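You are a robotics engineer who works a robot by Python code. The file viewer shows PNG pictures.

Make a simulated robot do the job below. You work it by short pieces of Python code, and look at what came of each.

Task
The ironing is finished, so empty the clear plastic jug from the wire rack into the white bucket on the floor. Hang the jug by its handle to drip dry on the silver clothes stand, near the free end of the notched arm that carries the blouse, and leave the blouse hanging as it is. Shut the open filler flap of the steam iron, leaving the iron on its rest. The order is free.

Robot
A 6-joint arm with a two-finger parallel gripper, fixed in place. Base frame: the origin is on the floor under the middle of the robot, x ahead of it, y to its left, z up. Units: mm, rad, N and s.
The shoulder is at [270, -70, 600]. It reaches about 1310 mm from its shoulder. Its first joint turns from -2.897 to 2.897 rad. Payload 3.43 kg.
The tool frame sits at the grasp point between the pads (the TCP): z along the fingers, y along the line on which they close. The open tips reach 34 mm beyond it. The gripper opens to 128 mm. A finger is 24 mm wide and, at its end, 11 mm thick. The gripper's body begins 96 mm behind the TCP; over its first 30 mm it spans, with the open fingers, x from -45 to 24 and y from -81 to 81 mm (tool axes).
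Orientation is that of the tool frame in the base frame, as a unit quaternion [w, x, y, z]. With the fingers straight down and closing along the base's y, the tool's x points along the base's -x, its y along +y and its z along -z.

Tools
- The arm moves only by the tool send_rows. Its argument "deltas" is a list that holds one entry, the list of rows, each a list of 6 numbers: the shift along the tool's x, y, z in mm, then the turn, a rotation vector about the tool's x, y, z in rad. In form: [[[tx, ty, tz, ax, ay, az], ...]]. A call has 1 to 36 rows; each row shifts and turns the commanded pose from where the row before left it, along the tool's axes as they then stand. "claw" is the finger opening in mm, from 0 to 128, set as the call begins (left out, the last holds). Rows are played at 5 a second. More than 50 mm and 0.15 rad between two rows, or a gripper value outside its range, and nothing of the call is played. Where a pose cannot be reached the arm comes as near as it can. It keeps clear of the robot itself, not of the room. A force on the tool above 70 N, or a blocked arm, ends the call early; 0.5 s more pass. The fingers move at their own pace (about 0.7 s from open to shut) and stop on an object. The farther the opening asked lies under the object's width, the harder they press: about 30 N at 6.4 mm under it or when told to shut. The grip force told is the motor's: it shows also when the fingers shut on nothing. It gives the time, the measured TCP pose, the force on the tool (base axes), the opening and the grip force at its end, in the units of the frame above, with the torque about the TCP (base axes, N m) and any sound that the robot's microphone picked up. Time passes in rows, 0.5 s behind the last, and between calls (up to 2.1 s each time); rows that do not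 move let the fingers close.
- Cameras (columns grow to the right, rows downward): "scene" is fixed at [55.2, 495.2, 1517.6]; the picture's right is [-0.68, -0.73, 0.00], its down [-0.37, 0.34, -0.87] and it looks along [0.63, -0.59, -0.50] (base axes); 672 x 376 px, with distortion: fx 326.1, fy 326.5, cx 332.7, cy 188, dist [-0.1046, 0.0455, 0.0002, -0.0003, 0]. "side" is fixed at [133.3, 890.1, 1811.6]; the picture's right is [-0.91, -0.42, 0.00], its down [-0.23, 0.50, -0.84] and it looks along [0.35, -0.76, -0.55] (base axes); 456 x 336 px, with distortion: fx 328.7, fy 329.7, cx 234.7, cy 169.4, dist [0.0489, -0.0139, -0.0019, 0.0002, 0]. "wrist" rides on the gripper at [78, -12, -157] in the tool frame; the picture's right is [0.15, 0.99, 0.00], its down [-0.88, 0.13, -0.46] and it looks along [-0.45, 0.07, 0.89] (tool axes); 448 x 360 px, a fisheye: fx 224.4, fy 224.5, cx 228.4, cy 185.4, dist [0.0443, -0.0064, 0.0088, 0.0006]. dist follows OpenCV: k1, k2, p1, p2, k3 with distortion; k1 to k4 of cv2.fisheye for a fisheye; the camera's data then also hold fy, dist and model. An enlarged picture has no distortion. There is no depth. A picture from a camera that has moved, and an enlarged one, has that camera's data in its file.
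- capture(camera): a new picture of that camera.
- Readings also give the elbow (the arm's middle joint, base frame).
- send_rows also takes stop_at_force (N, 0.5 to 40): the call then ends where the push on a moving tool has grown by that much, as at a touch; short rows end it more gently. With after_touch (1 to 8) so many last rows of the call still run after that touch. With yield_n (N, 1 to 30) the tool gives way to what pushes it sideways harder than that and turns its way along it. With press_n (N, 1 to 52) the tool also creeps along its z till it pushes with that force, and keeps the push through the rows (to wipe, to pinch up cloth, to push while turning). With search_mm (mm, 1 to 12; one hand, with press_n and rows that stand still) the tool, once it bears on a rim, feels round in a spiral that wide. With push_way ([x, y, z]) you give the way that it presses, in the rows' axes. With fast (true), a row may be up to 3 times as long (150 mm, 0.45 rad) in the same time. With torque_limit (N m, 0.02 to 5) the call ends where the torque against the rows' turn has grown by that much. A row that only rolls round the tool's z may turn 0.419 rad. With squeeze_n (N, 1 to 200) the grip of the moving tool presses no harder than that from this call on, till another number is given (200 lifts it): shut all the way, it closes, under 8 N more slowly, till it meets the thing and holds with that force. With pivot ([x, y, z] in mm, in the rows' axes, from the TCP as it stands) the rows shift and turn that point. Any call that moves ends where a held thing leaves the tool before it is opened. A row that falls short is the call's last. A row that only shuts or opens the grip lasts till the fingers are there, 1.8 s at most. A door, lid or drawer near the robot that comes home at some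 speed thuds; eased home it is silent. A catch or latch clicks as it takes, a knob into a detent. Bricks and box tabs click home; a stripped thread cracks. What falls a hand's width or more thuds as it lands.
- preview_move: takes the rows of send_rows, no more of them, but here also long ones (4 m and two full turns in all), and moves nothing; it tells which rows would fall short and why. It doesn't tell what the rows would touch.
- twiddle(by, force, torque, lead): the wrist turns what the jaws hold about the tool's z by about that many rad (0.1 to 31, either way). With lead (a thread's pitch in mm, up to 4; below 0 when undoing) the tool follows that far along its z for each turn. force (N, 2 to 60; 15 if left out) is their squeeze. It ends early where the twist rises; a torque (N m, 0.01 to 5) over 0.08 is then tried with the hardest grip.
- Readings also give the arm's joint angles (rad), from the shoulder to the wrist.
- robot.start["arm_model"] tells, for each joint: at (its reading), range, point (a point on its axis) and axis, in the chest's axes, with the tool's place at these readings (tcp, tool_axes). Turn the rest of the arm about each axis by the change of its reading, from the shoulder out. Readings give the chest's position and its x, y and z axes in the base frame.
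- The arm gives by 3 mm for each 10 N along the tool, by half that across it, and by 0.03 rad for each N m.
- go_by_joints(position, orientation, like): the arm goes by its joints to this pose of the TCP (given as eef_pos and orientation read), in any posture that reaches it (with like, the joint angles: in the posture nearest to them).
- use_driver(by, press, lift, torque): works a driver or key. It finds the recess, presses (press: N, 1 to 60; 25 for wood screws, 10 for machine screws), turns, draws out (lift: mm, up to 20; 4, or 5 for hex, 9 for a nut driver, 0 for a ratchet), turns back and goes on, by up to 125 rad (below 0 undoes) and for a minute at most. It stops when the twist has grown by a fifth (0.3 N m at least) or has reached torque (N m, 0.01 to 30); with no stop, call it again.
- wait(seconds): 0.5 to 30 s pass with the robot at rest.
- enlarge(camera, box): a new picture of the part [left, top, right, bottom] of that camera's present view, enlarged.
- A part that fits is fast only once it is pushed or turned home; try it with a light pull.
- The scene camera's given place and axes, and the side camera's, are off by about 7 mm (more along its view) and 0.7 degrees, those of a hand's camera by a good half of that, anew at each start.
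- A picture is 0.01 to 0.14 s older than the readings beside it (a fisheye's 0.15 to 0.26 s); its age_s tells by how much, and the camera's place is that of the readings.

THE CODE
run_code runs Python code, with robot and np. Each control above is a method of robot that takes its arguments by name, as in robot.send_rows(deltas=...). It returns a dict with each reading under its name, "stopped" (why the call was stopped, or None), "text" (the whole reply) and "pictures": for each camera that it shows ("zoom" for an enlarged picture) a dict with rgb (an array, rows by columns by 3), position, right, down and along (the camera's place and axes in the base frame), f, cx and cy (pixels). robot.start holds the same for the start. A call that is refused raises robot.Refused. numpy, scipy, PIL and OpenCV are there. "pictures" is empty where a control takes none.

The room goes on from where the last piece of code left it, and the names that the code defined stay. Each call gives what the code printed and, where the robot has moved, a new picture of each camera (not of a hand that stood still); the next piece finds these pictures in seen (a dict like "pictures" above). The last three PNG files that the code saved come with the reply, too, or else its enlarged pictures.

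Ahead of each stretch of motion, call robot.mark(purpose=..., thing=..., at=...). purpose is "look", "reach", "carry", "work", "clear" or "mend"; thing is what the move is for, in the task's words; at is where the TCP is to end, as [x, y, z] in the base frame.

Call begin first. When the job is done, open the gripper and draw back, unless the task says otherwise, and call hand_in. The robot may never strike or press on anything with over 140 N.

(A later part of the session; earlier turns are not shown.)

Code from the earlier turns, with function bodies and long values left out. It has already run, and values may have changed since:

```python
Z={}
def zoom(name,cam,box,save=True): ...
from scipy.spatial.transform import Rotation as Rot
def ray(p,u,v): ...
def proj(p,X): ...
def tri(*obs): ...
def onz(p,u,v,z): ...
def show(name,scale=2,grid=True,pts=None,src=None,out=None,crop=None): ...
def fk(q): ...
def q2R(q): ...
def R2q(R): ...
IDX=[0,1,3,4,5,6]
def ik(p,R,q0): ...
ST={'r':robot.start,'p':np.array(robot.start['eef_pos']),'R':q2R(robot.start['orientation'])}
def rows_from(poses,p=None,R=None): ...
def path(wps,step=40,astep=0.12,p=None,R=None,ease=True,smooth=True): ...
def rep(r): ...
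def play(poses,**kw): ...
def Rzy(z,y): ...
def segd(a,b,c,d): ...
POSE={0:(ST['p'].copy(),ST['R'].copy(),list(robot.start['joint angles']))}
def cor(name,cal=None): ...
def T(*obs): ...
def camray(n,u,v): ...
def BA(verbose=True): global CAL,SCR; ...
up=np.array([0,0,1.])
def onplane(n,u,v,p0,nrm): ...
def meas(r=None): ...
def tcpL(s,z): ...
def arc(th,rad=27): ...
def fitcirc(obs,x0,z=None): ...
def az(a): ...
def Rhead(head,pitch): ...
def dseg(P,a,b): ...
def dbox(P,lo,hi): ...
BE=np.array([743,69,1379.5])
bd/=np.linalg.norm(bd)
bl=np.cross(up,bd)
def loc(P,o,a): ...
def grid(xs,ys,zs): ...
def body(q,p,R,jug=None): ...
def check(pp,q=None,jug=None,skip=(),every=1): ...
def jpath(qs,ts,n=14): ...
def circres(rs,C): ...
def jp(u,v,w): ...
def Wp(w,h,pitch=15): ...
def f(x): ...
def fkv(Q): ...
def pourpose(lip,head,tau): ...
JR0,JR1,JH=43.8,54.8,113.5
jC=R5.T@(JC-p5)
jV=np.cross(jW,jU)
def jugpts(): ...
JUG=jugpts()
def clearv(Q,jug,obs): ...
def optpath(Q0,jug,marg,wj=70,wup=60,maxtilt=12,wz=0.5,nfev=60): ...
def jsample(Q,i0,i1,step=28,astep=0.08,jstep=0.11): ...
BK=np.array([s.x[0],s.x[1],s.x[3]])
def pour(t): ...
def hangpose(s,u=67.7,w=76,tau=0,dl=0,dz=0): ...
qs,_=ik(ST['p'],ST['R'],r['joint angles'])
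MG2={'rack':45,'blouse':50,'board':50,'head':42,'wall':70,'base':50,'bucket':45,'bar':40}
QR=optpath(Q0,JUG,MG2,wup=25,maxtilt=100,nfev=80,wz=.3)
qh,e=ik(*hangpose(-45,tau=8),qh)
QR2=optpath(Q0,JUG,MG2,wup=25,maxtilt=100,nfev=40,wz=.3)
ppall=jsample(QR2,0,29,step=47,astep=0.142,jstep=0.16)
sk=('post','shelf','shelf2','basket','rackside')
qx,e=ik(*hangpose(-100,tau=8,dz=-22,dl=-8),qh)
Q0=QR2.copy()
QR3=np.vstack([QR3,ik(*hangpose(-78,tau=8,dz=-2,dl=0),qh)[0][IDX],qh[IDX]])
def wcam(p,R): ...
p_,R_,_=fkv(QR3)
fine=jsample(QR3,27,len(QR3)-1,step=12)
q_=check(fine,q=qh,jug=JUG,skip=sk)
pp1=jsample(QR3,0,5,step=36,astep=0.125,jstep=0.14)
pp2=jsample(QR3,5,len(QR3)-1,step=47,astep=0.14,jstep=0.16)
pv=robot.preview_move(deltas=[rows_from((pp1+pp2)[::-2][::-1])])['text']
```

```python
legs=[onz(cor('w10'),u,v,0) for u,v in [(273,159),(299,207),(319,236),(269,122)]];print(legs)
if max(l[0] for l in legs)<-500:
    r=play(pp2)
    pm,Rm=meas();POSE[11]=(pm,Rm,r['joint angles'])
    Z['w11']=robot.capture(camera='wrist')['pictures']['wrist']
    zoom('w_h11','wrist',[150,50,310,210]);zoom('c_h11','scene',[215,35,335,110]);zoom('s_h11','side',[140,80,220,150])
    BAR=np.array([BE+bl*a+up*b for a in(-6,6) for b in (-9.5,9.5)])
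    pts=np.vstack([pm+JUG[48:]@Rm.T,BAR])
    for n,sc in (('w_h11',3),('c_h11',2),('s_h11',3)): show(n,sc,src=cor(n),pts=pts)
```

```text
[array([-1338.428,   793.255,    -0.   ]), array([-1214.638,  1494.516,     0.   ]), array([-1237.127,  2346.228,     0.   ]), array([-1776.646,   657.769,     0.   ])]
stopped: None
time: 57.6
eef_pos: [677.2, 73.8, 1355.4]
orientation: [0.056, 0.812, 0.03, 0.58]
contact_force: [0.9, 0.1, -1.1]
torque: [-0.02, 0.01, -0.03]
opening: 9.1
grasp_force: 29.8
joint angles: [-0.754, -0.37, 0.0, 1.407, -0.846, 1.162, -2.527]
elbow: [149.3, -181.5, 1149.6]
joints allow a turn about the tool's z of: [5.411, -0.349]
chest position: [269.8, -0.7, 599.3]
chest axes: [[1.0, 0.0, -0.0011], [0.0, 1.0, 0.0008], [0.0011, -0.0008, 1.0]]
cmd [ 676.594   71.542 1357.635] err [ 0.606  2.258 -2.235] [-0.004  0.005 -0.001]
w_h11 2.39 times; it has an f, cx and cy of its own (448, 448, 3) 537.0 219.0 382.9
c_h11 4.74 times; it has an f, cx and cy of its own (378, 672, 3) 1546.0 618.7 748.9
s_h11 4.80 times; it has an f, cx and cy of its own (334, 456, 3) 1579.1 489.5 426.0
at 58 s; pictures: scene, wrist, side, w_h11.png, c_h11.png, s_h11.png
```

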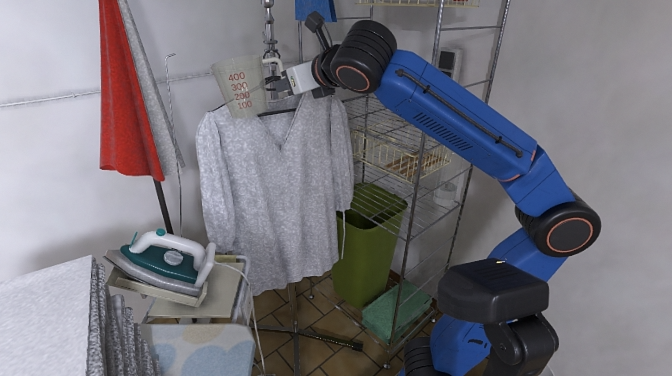

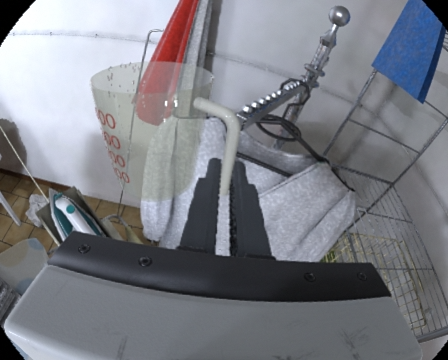

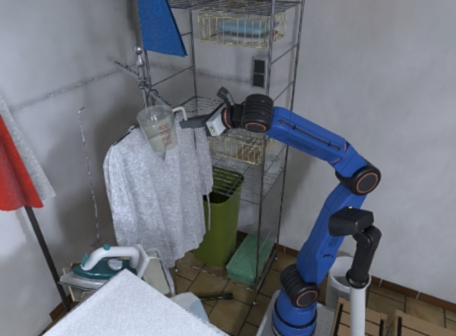

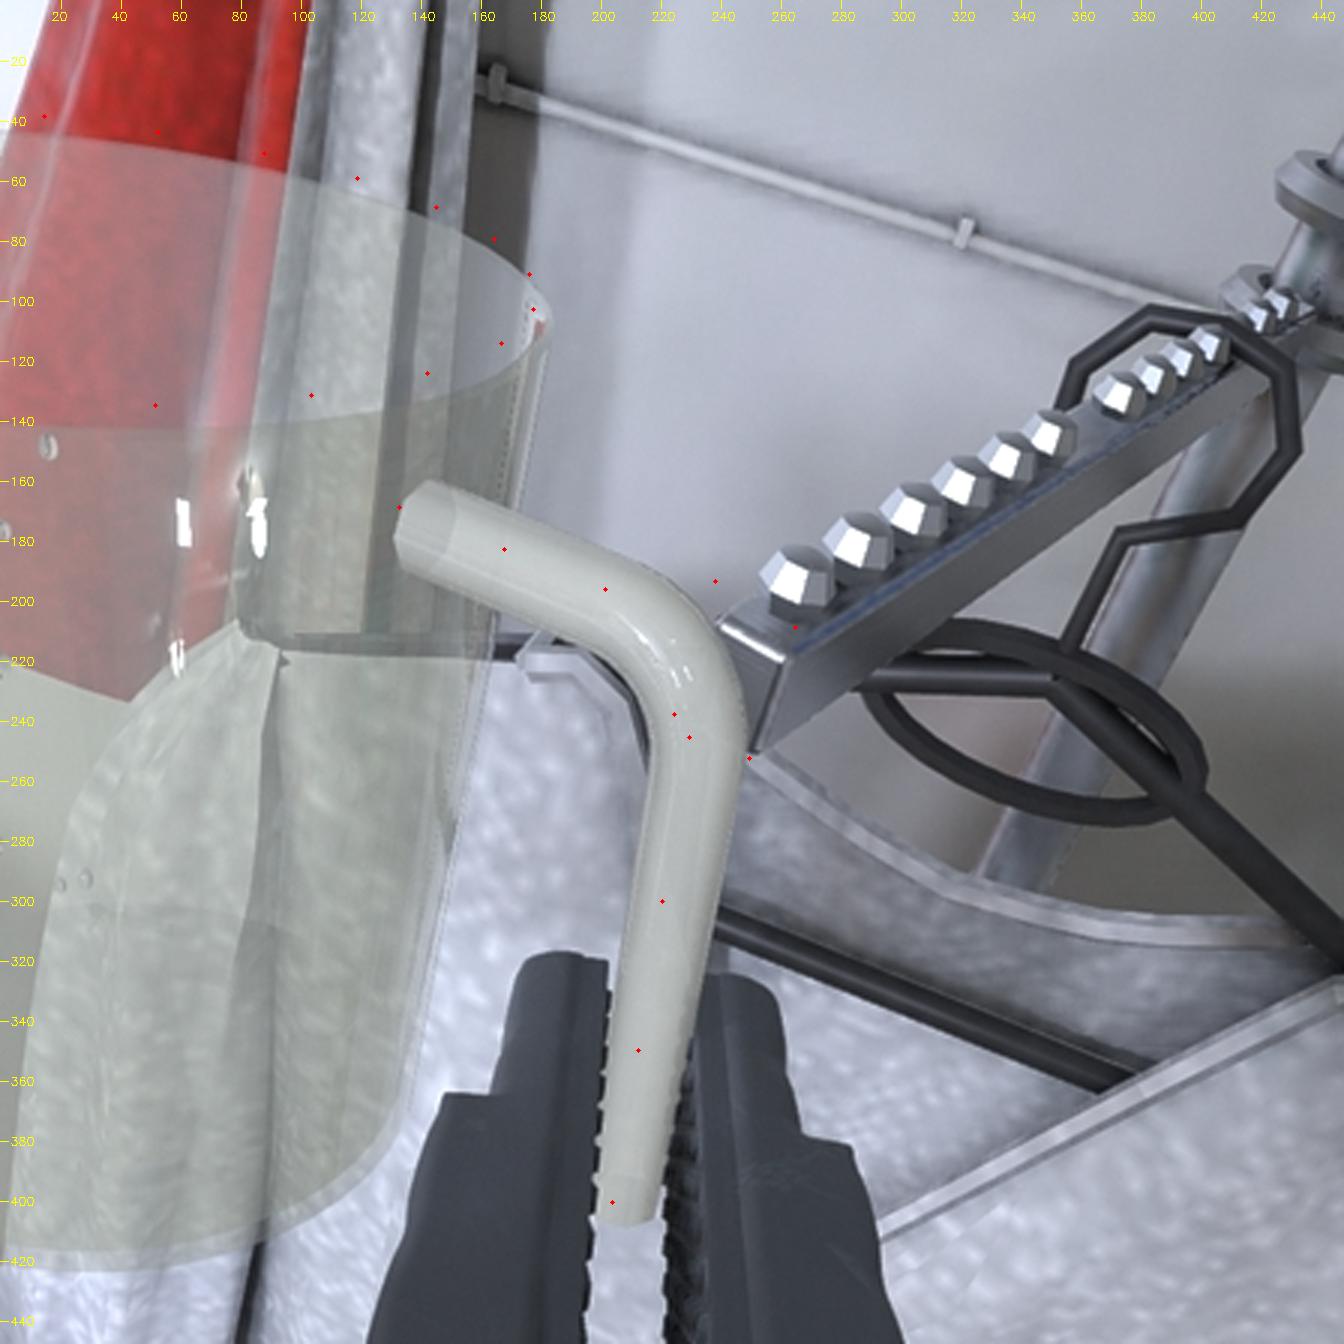

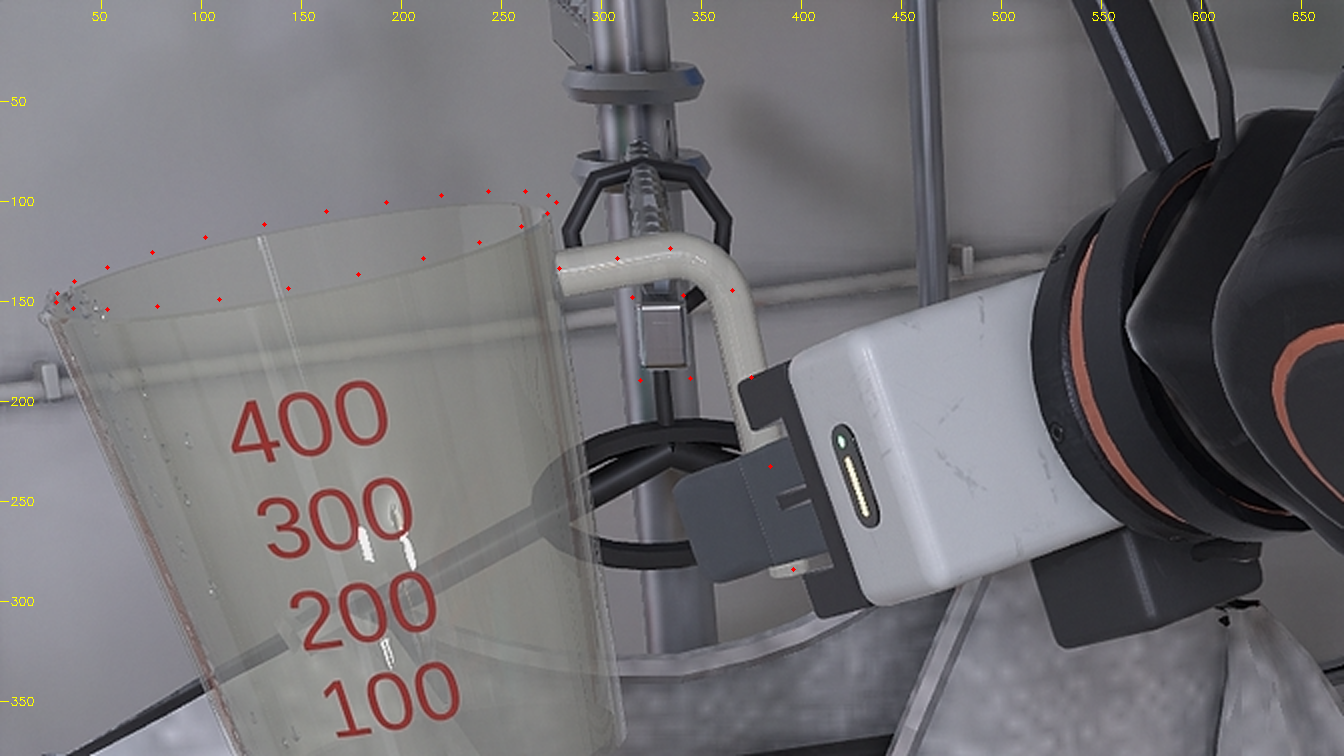

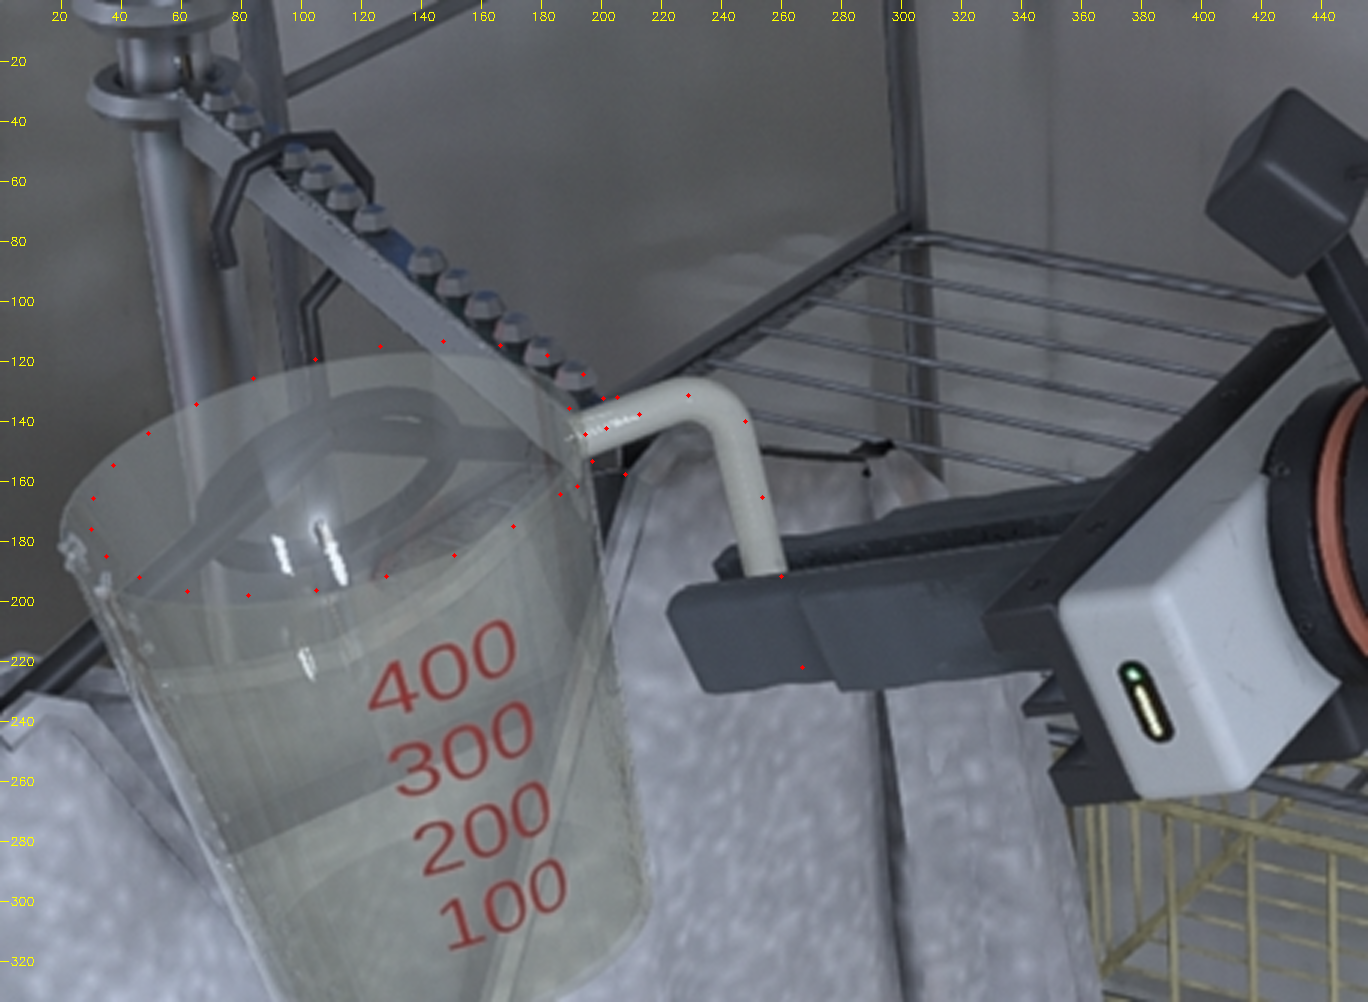

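```python
def B(X): return np.array([(X-BE)@bd,(X-BE)@bl,X[2]-BE[2]])
for nm,o in {'end top right':[('c_a3',339.5,223),('s_a3',329.5,218),('w_h11',261,219)],
 'end top left':[('c_a3',313,224),('s_a3',312,222),('w_h11',239,207)],
 'end bot right':[('c_a3',342,259.5),('s_a3',332.5,240),('w_h11',252,250)],
 'bead1':[('c_a3',322,205),('s_a3',313,205),('w_h11',265.5,194)],
 'bead2':[('s_a3',300,195),('w_h11',286,182)],
 'bead3':[('s_a3',287.5,185),('w_h11',304,171)],
 'bead4':[('s_a3',275,175.5),('w_h11',321,162)],
 'bead7':[('s_a3',228.5,139),('w_h11',373,131.5)],
 'root':[('c_h11',278,136),('s_h11',192.5,145),('w_h11',141,176)],
 'bend':[('c_h11',357,133),('s_h11',238,135.5),('w_h11',224,213)],
 }.items():
    X,e=T(*o);print(nm,B(X),e,B(T(*o[:2])[0]))
root=T(('c_h11',278,136),('s_h11',192.5,145),('w_h11',141,176))[0]
print('model root',B(pm+Rm@jp(53,0,100)),'model bend',B(pm+Rm@jp(85,0,96.5)),'cmd root',B(ST['p']+ST['R']@jp(53,0,100)))
for nm,uv in {'in top L':(281,147),'in top':(320,141),'in top R':(342,138),'corner':(351,142),'corner2':(356,151),'leg':(366,200),'leg2':(371,226),'wall':(285,180),'wall2':(293,230),'fing':(340,238)}.items():
    print(nm,B(onplane('c_h11',*uv,root,bd)))
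show('c_h11',6,crop=(250,80,420,260))
```

```text
end top right [ 0.342 -5.562  6.018] [1.002 0.581 0.968] [ 0.543 -5.379  6.44 ]
end top left [0.81  4.638 5.757] [1.088 0.538 1.181] [0.713 4.94  6.369]
end bot right [ 0.784 -5.899 -7.507] [0.76  0.323 1.052] [ 0.181 -5.436 -6.847]
bead1 [ 9.38  -0.155 11.349] [1.255 0.262 1.454] [ 7.812  0.58  12.466]
bead2 [27.757 -0.5   10.299] [0.502 0.502] [27.757 -0.5   10.299]
bead3 [44.58  -0.491 10.597] [0.348 0.348] [44.58  -0.491 10.597]
bead4 [62.302 -0.676 10.356] [0.22 0.22] [62.302 -0.676 10.356]
bead7 [129.84   -0.819  10.921] [0.294 0.294] [129.84   -0.819  10.921]
root [-41.392  21.432  20.881] [1.041 0.297 1.118] [-43.319  22.117  21.942]
bend [-42.754 -11.223  22.335] [1.595 1.414 1.787] [-40.73  -12.235  20.942]
model root [-45.478  20.403  23.16 ] model bend [-45.523 -11.766  24.338] cmd root [-45.     17.897  25.721]
in top L [-41.392  21.39   16.908]
in top [-41.392   3.907  18.974]
in top R [-41.392  -5.978  19.981]
corner [-41.392  -9.842  18.175]
corner2 [-41.392 -11.753  14.277]
leg [-41.392 -14.522  -7.137]
leg2 [-41.392 -15.887 -18.777]
wall [-41.392  21.122   2.763]
wall2 [-41.392  19.83  -19.269]
fing [-41.392  -1.213 -23.642]
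at 58 s; pictures: c_h11.png
```

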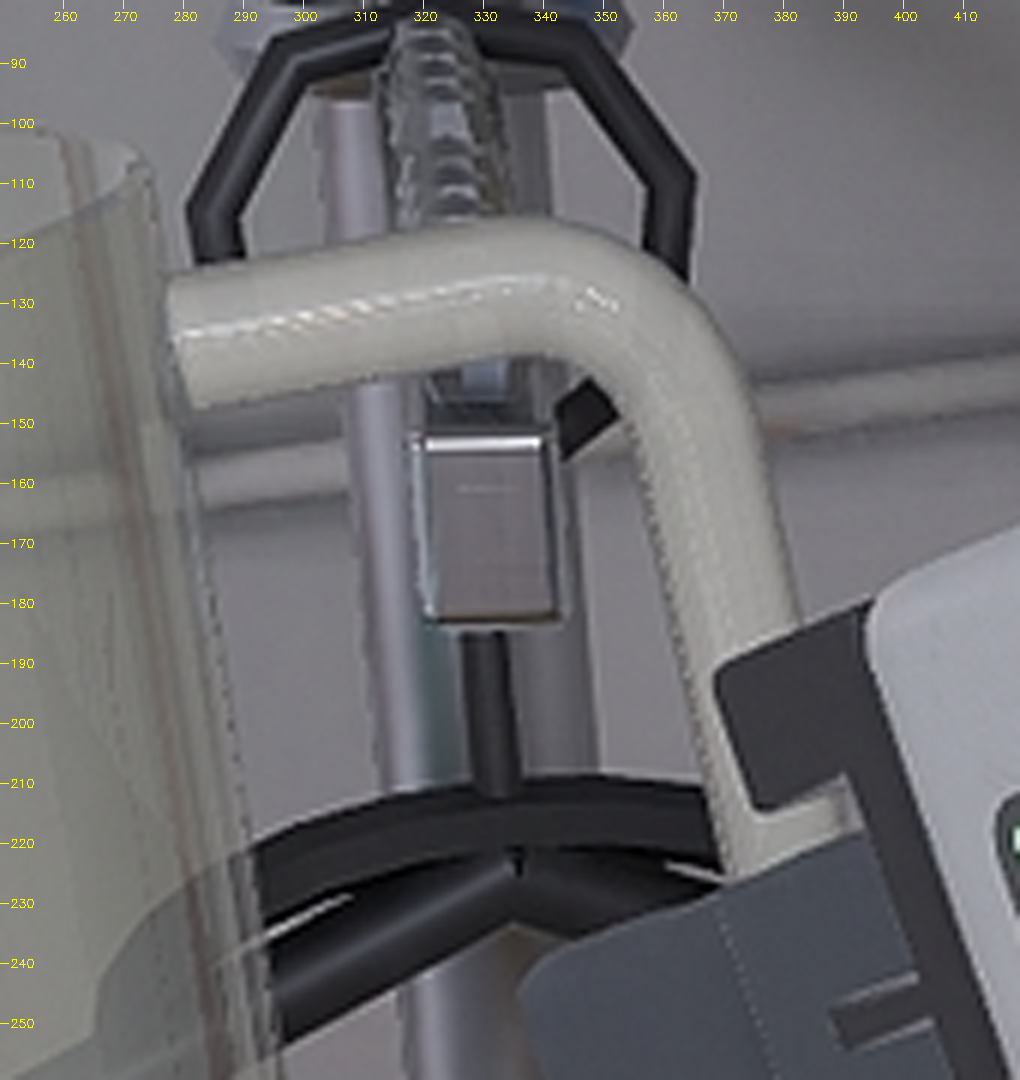

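```python
jC=jC+Rm.T@(bd*3.4+bl*0.8-up*2.1);JUG=jugpts()
ST['p']=pm.copy()
R8=ST['R'];p0=ST['p'].copy()
pp=[]
for ds in [3,8,13,18,23]+list(np.arange(28,74,5))+[76,77]:
    k=min(ds/20,1);k=k*k*(3-2*k)
    pp.append((p0+bd*ds-bl*3.7*k+up*6.5*k,R8))
r=play(pp,stop_at_force=3)
pm,Rm=meas();POSE[12]=(pm,Rm,r['joint angles'])
zoom('w_h12','wrist',[150,50,310,210]);zoom('c_h12','scene',[225,35,330,100]);zoom('s_h12','side',[140,80,200,140])
for n,sc in (('w_h12',3),('c_h12',2),('s_h12',3)): show(n,sc,src=cor(n),pts=pm+JUG[72:]@Rm.T)
```

```text
stopped: None
time: 61.5
eef_pos: [740.4, 30.8, 1360.9]
orientation: [0.055, 0.81, 0.031, 0.583]
contact_force: [-0.4, 0.8, -0.8]
torque: [-0.08, 0.06, -0.01]
opening: 9.1
grasp_force: 30.2
joint angles: [-0.463, -0.326, 0.0, 1.368, -0.602, 0.986, -2.735]
elbow: [146.5, -132.9, 1155.7]
joints allow a turn about the tool's z of: [5.76, -0.175]
chest position: [269.8, -0.6, 599.3]
chest axes: [[1.0, 0.0, -0.0012], [0.0, 1.0, 0.0007], [0.0012, -0.0007, 1.0]]
cmd [ 741.146   30.746 1361.9  ] err [-0.746  0.054 -1.   ] [-0.004 -0.002  0.002]
w_h12 2.39 times; it has an f, cx and cy of its own (448, 448, 3) 537.0 219.0 382.9
c_h12 5.46 times; it has an f, cx and cy of its own (378, 672, 3) 1780.7 646.5 861.3
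s_h12 5.62 times; it has an f, cx and cy of its own (334, 456, 3) 1846.6 589.7 497.6
at 62 s; pictures: scene, wrist, side, w_h12.png, c_h12.png, s_h12.png
```

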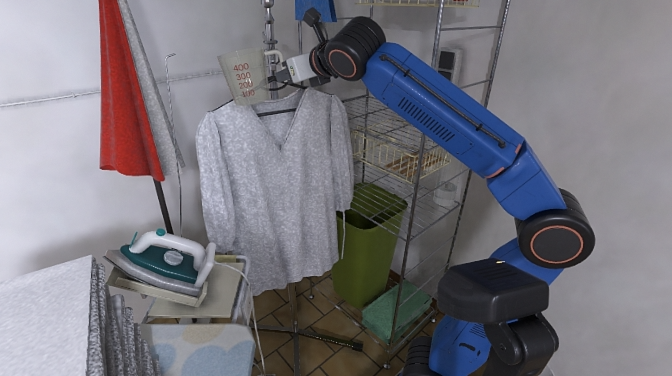

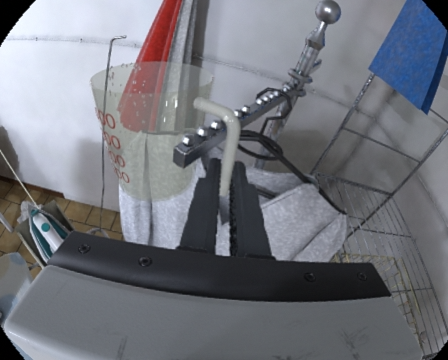

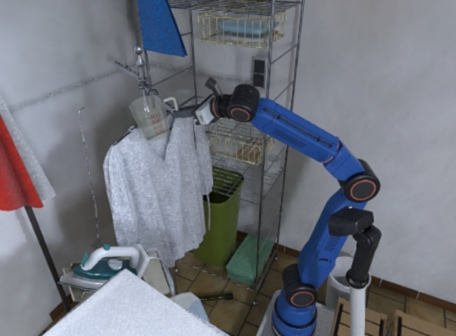

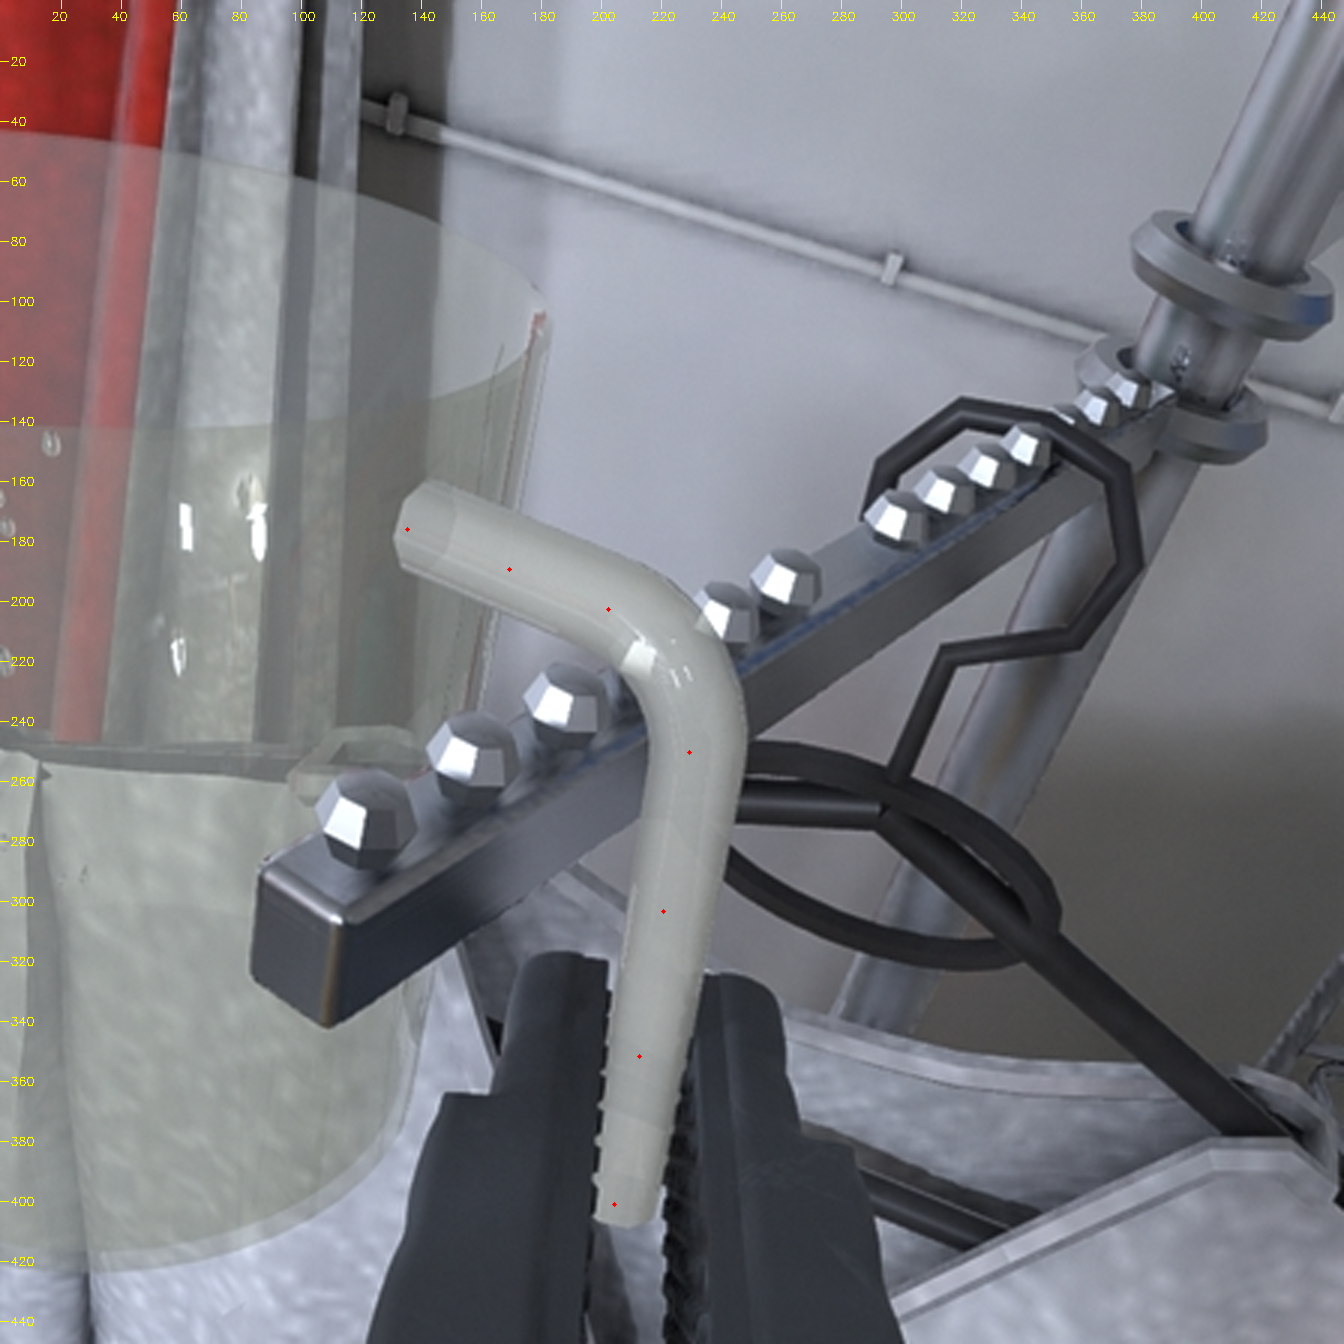

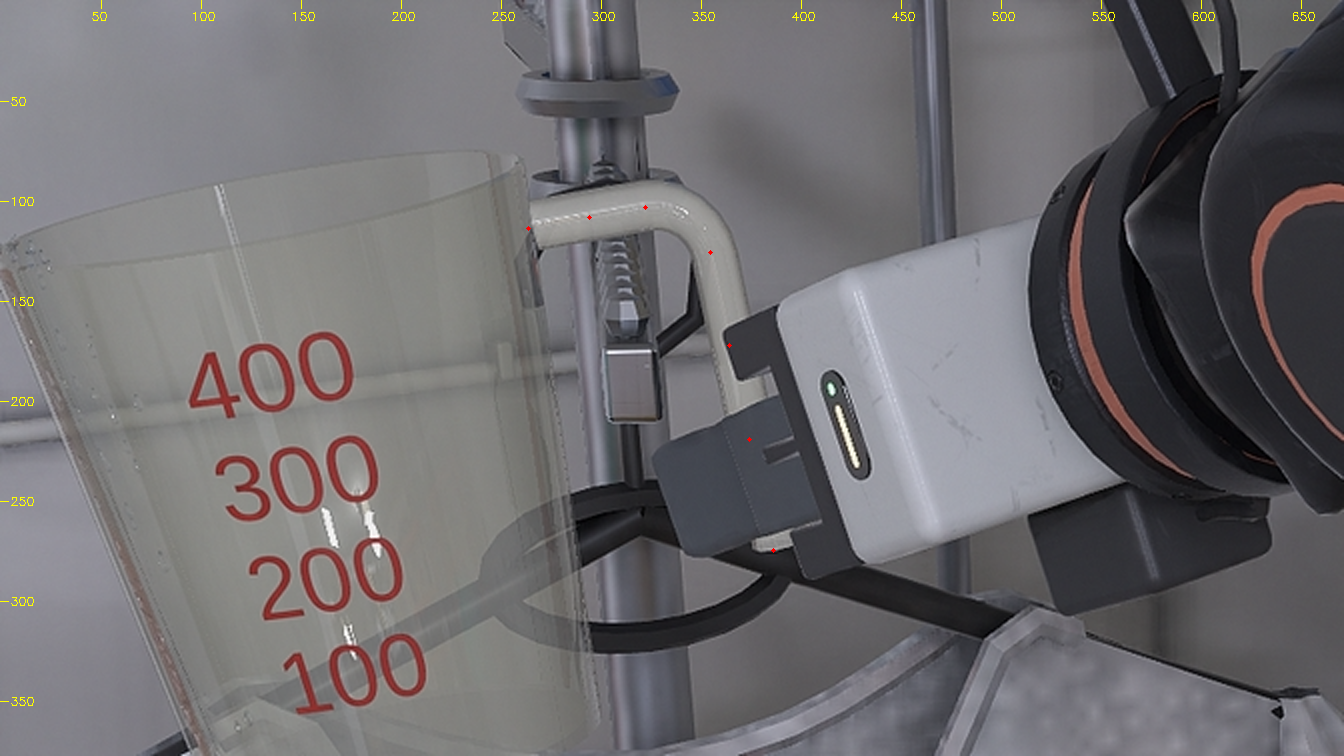

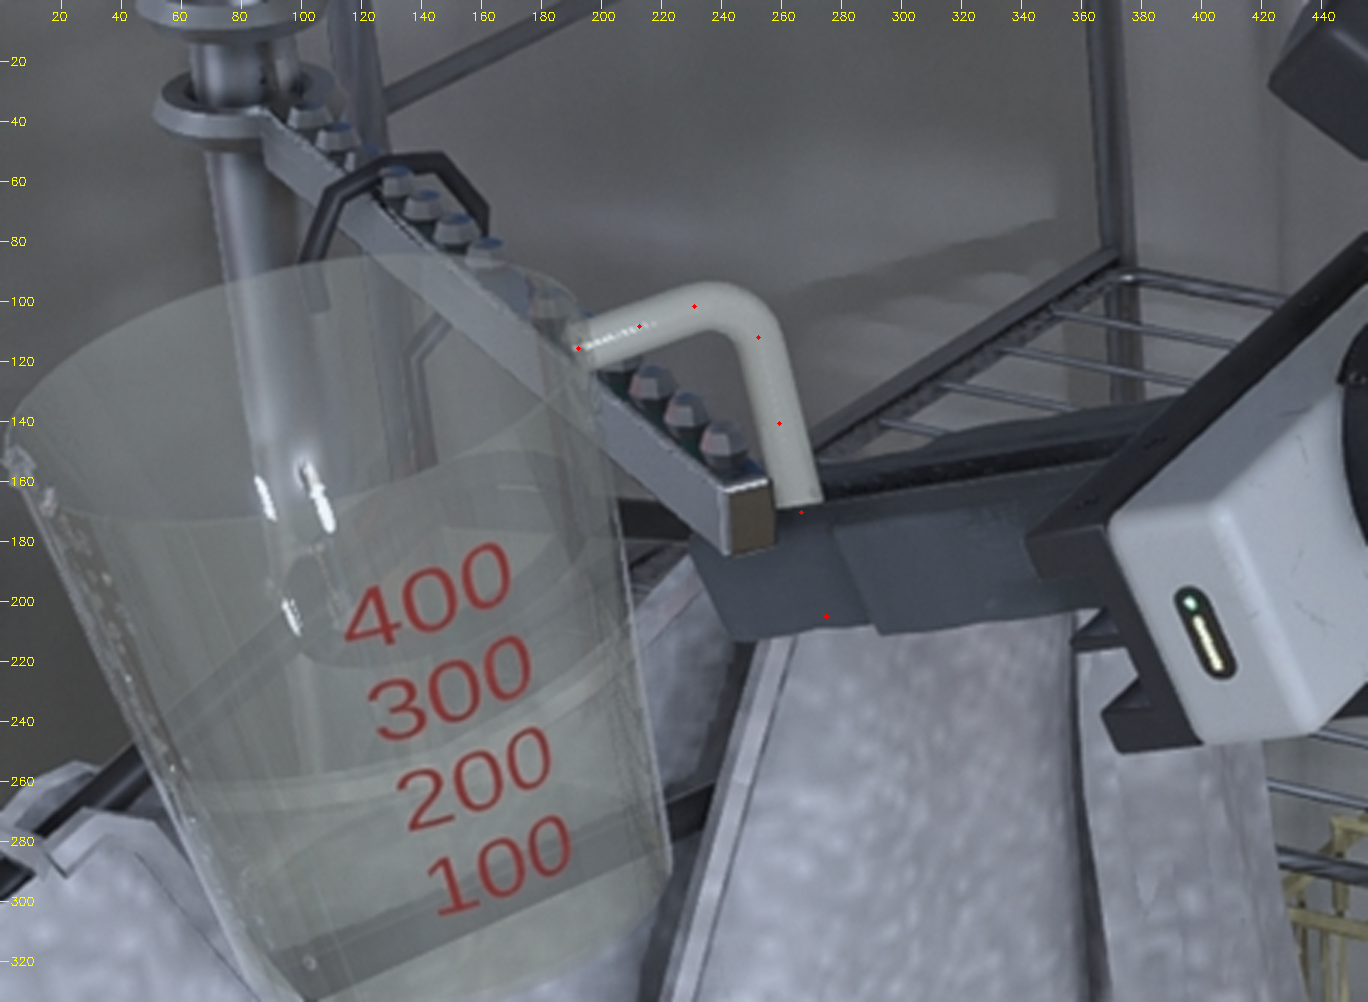

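```python
rt=T(('c_h12',266,112),('s_h12',193.5,115),('w_h12',141,176));print(B(rt[0]),rt[1],B(pm+Rm@jp(53,0,100)),B(ST['p']+ST['R']@jp(53,0,100)))
print('beads',B(T(('s_h12',229,136.5),('w_h12',157.5,253))[0]),B(T(('s_h12',217,127.5),('w_h12',188.5,235))[0]))
HC=jp(77,0,88.8)
hl=np.array([jp(u,0,100.3) for u in np.linspace(53,77,13)]+[jp(77+11.5*np.sin(t),0,88.8+11.5*np.cos(t)) for t in np.linspace(0,np.pi/2,12)]+[jp(88.5,0,w) for w in np.linspace(88,26,25)])
wall=np.array([jp((JR0+(JR1-JR0)*w/JH)*np.cos(t),(JR0+(JR1-JR0)*w/JH)*np.sin(t),w) for w in np.linspace(0,JH,30) for t in np.linspace(-1,1,41)])
def dbar(P,beads=True):
    L=loc(P,BE,bd)-[0,0,BE[2]];d=dbox(L,(0,-6,-8),(270,6,6.5))
    if beads:
        for k in range(6): d=np.minimum(d,np.linalg.norm(L-[9.4+17.2*k,0,11.3],axis=1)-5.7)
    return d
def fingers(op):
    return np.vstack([grid(np.linspace(-12,12,5),[s*(op/2+t) for s in(-1,1) for t in (0,th)],zs) for th,zs in ((11,np.linspace(0,34,8)),(18,np.linspace(-60,0,10)))])
R0h=hangpose(0)[1];Vh=R0h@jV
def Rtg(tau,gam=0): return Rot.from_rotvec(up*np.radians(gam)).as_matrix()@Rot.from_rotvec(-Vh*np.radians(tau)).as_matrix()@R0h
def seat(R,z,s=35.2,l=0): return BE+bd*s+bl*l+up*z-R@HC,R
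print('now C',B(ST['p']+ST['R']@HC))
for tau,gam in [(22,0),(25,0),(30,-5),(35,-8),(35,-12),(40,-12),(40,-16),(45,-20),(50,-24),(57,-28)]:
    p,R=seat(Rtg(tau,gam),7);q,e=ik(p,R,r['joint angles'])
    print(tau,gam,q,round(e,1),'handle %.1f wall %.1f fing %.1f'%(dbar(p+hl@R.T).min()-4.6,dbar(p+wall@R.T).min(),dbar(p+fingers(9.2)@R.T).min()),'to equilibrium',np.degrees(Rot.from_matrix(R.T@Rtg(57)).as_rotvec()))
```

```text
[34.994 16.945 26.886] [0.302 0.323 0.152] [33.829 17.035 26.86 ] [34.752 17.259 27.897]
beads [25.987 -0.168 12.268] [43.105 -0.021 12.28 ]
now C [34.752 -8.066 20.147]
22 0 [-0.497 -0.27   0.     1.281 -0.635  1.161 -2.922] 0.0 handle 0.9 wall 14.5 fing 11.4 to equilibrium [ -7.593 -17.534 -29.324]
25 0 [-0.505 -0.257  0.     1.256 -0.644  1.203 -2.966] 0.0 handle 0.9 wall 13.8 fing 11.8 to equilibrium [ -6.942 -16.031 -26.811]
30 -5 [-0.575 -0.213  0.     1.195 -0.769  1.347 -2.942] 0.0 handle 0.9 wall 12.7 fing 10.1 to equilibrium [ -2.752 -10.506 -25.211]
35 -8 [-0.613 -0.172  0.     1.137 -0.837  1.46  -2.974] 0.0 handle 0.7 wall 11.4 fing 9.4 to equilibrium [ -0.088  -5.985 -22.614]
35 -12 [-0.645 -0.15   0.     1.118 -0.9    1.522 -2.918] 0.0 handle 0.5 wall 10.7 fing 7.7 to equilibrium [  2.259  -3.453 -24.682]
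40 -12 [-0.65  -0.123  0.     1.071 -0.914  1.583 -3.002] 0.6 handle 0.5 wall 10.1 fing 8.2 to equilibrium [  2.904  -0.668 -20.568]
40 -16 [-0.673 -0.097  0.     1.046 -0.965  1.645 -2.959] 0.0 handle 0.3 wall 9.2 fing 6.4 to equilibrium [  5.107   1.962 -22.654]
45 -20 [-0.694 -0.044  0.     0.976 -1.03   1.759 -3.002] 2.4 handle -0.1 wall 7.8 fing 4.6 to equilibrium [  7.649   7.543 -20.667]
50 -24 [-0.716 -0.008  0.     0.948 -1.096  1.85  -3.002] 16.6 handle -0.4 wall 6.4 fing 3.2 to equilibrium [  9.877  13.271 -18.725]
57 -28 [-0.732  0.022  0.     0.944 -1.157  1.939 -3.002] 41.2 handle -0.9 wall 5.4 fing 3.7 to equilibrium [ 11.777  20.344 -15.213]
at 62 s; pictures: none, as the robot has not moved
```

```python
C0=B(ST['p']+ST['R']@HC);pp=[]
for k in (0.06,0.2,0.37,0.55,0.73,0.9,1):
    R=Rtg(8+28*k,-11*k);pp.append(seat(R,C0[2]+(9.5-C0[2])*k,s=C0[0]+(34.6-C0[0])*k,l=C0[1]*(1-k)))
Rs=Rtg(36,-11)
pp+=[seat(Rs,z,s=34.6) for z in np.arange(8.6,-0.5,-0.7)]
for p,R in pp[:9]: print('handle %.1f wall %.1f fing %.1f'%(dbar(p+hl@R.T).min()-4.6,dbar(p+wall@R.T).min(),dbar(p+fingers(9.2)@R.T).min()))
check(pp[:8],jug=JUG,skip=('bar',),every=3)
pv=robot.preview_move(deltas=[rows_from(pp)])['text'];print(pv)
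if 'every row' in pv:
    robot.mark(purpose='carry',thing='clear plastic jug, to the notched arm of the clothes stand',at=seat(Rs,6)[0].tolist())
    r=play(pp,stop_at_force=2)
    pm,Rm=meas();POSE[13]=(pm,Rm,r['joint angles']);print('C',B(pm+Rm@HC))
    zoom('w_h13','wrist',[150,50,310,210]);zoom('c_h13','scene',[225,35,330,110]);zoom('s_h13','side',[140,80,200,140])
    for n,sc in (('w_h13',3),('c_h13',2),('s_h13',3)): show(n,sc,src=cor(n),pts=pm+JUG[72:]@Rm.T)
```

```text
handle 9.8 wall 9.0 fing 5.5
handle 8.3 wall 8.5 fing 6.1
handle 6.5 wall 8.1 fing 6.9
handle 4.9 wall 8.2 fing 7.6
handle 3.6 wall 8.6 fing 7.5
handle 2.8 wall 9.0 fing 7.1
handle 1.8 wall 9.7 fing 6.9
handle 1.2 wall 10.0 fing 7.4
handle 0.8 wall 10.3 fing 7.8
0 [ 741.   31. 1362.] [-0.47 -0.31  1.35 -0.62  1.02 -2.74] dq0.03 e0.0 blouse/jug:24 head/fore:164 board/upper:210
3 [ 737.   30. 1364.] [-0.57 -0.24  1.23 -0.77  1.29 -2.83] dq0.10 e0.0 blouse/jug:23 head/fore:162 board/upper:201
6 [ 733.   32. 1368.] [-0.64 -0.15  1.1  -0.89  1.52 -2.95] dq0.05 e0.0 blouse/jug:17 head/fore:157 board/upper:189
7 [ 733.   32. 1367.] [-0.64 -0.15  1.11 -0.89  1.52 -2.95] dq0.00 e0.0 blouse/jug:17 head/fore:157 board/upper:189
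every row is in reach
stopped: stopped in row 12: the force on the tool changed by as much as was asked; the commanded pose now lies on the row's line, as far along as the tool got
time: 64.4
eef_pos: [731.4, 33.4, 1364.9]
orientation: [0.259, 0.859, 0.071, 0.436]
contact_force: [-1.3, -1.0, 1.2]
torque: [0.03, -0.03, 0.0]
opening: 9.1
grasp_force: 29.8
joint angles: [-0.653, -0.154, 0.0, 1.114, -0.901, 1.527, -2.939]
elbow: [235.9, -95.0, 1173.6]
joints allow a turn about the tool's z of: [5.934, 0.0]
chest position: [269.8, -0.5, 599.3]
chest axes: [[1.0, 0.0, -0.0012], [0.0, 1.0, 0.0006], [0.0012, -0.0006, 1.0]]
stopped in row 12: the force on the tool changed by as much as was asked; the commanded pose now lies on the row's line, as far along as the tool got
cmd [ 731.4   33.4 1364.9] err [0. 0. 0.] [0. 0. 0.]
C [32.501 -0.199  6.939]
w_h13 2.39 times; it has an f, cx and cy of its own (448, 448, 3) 537.0 219.0 382.9
c_h13 4.76 times; it has an f, cx and cy of its own (378, 672, 3) 1551.0 606.4 750.1
s_h13 5.62 times; it has an f, cx and cy of its own (334, 456, 3) 1846.6 589.7 497.6
at 64 s; pictures: scene, wrist, side, w_h13.png, c_h13.png, s_h13.png
```

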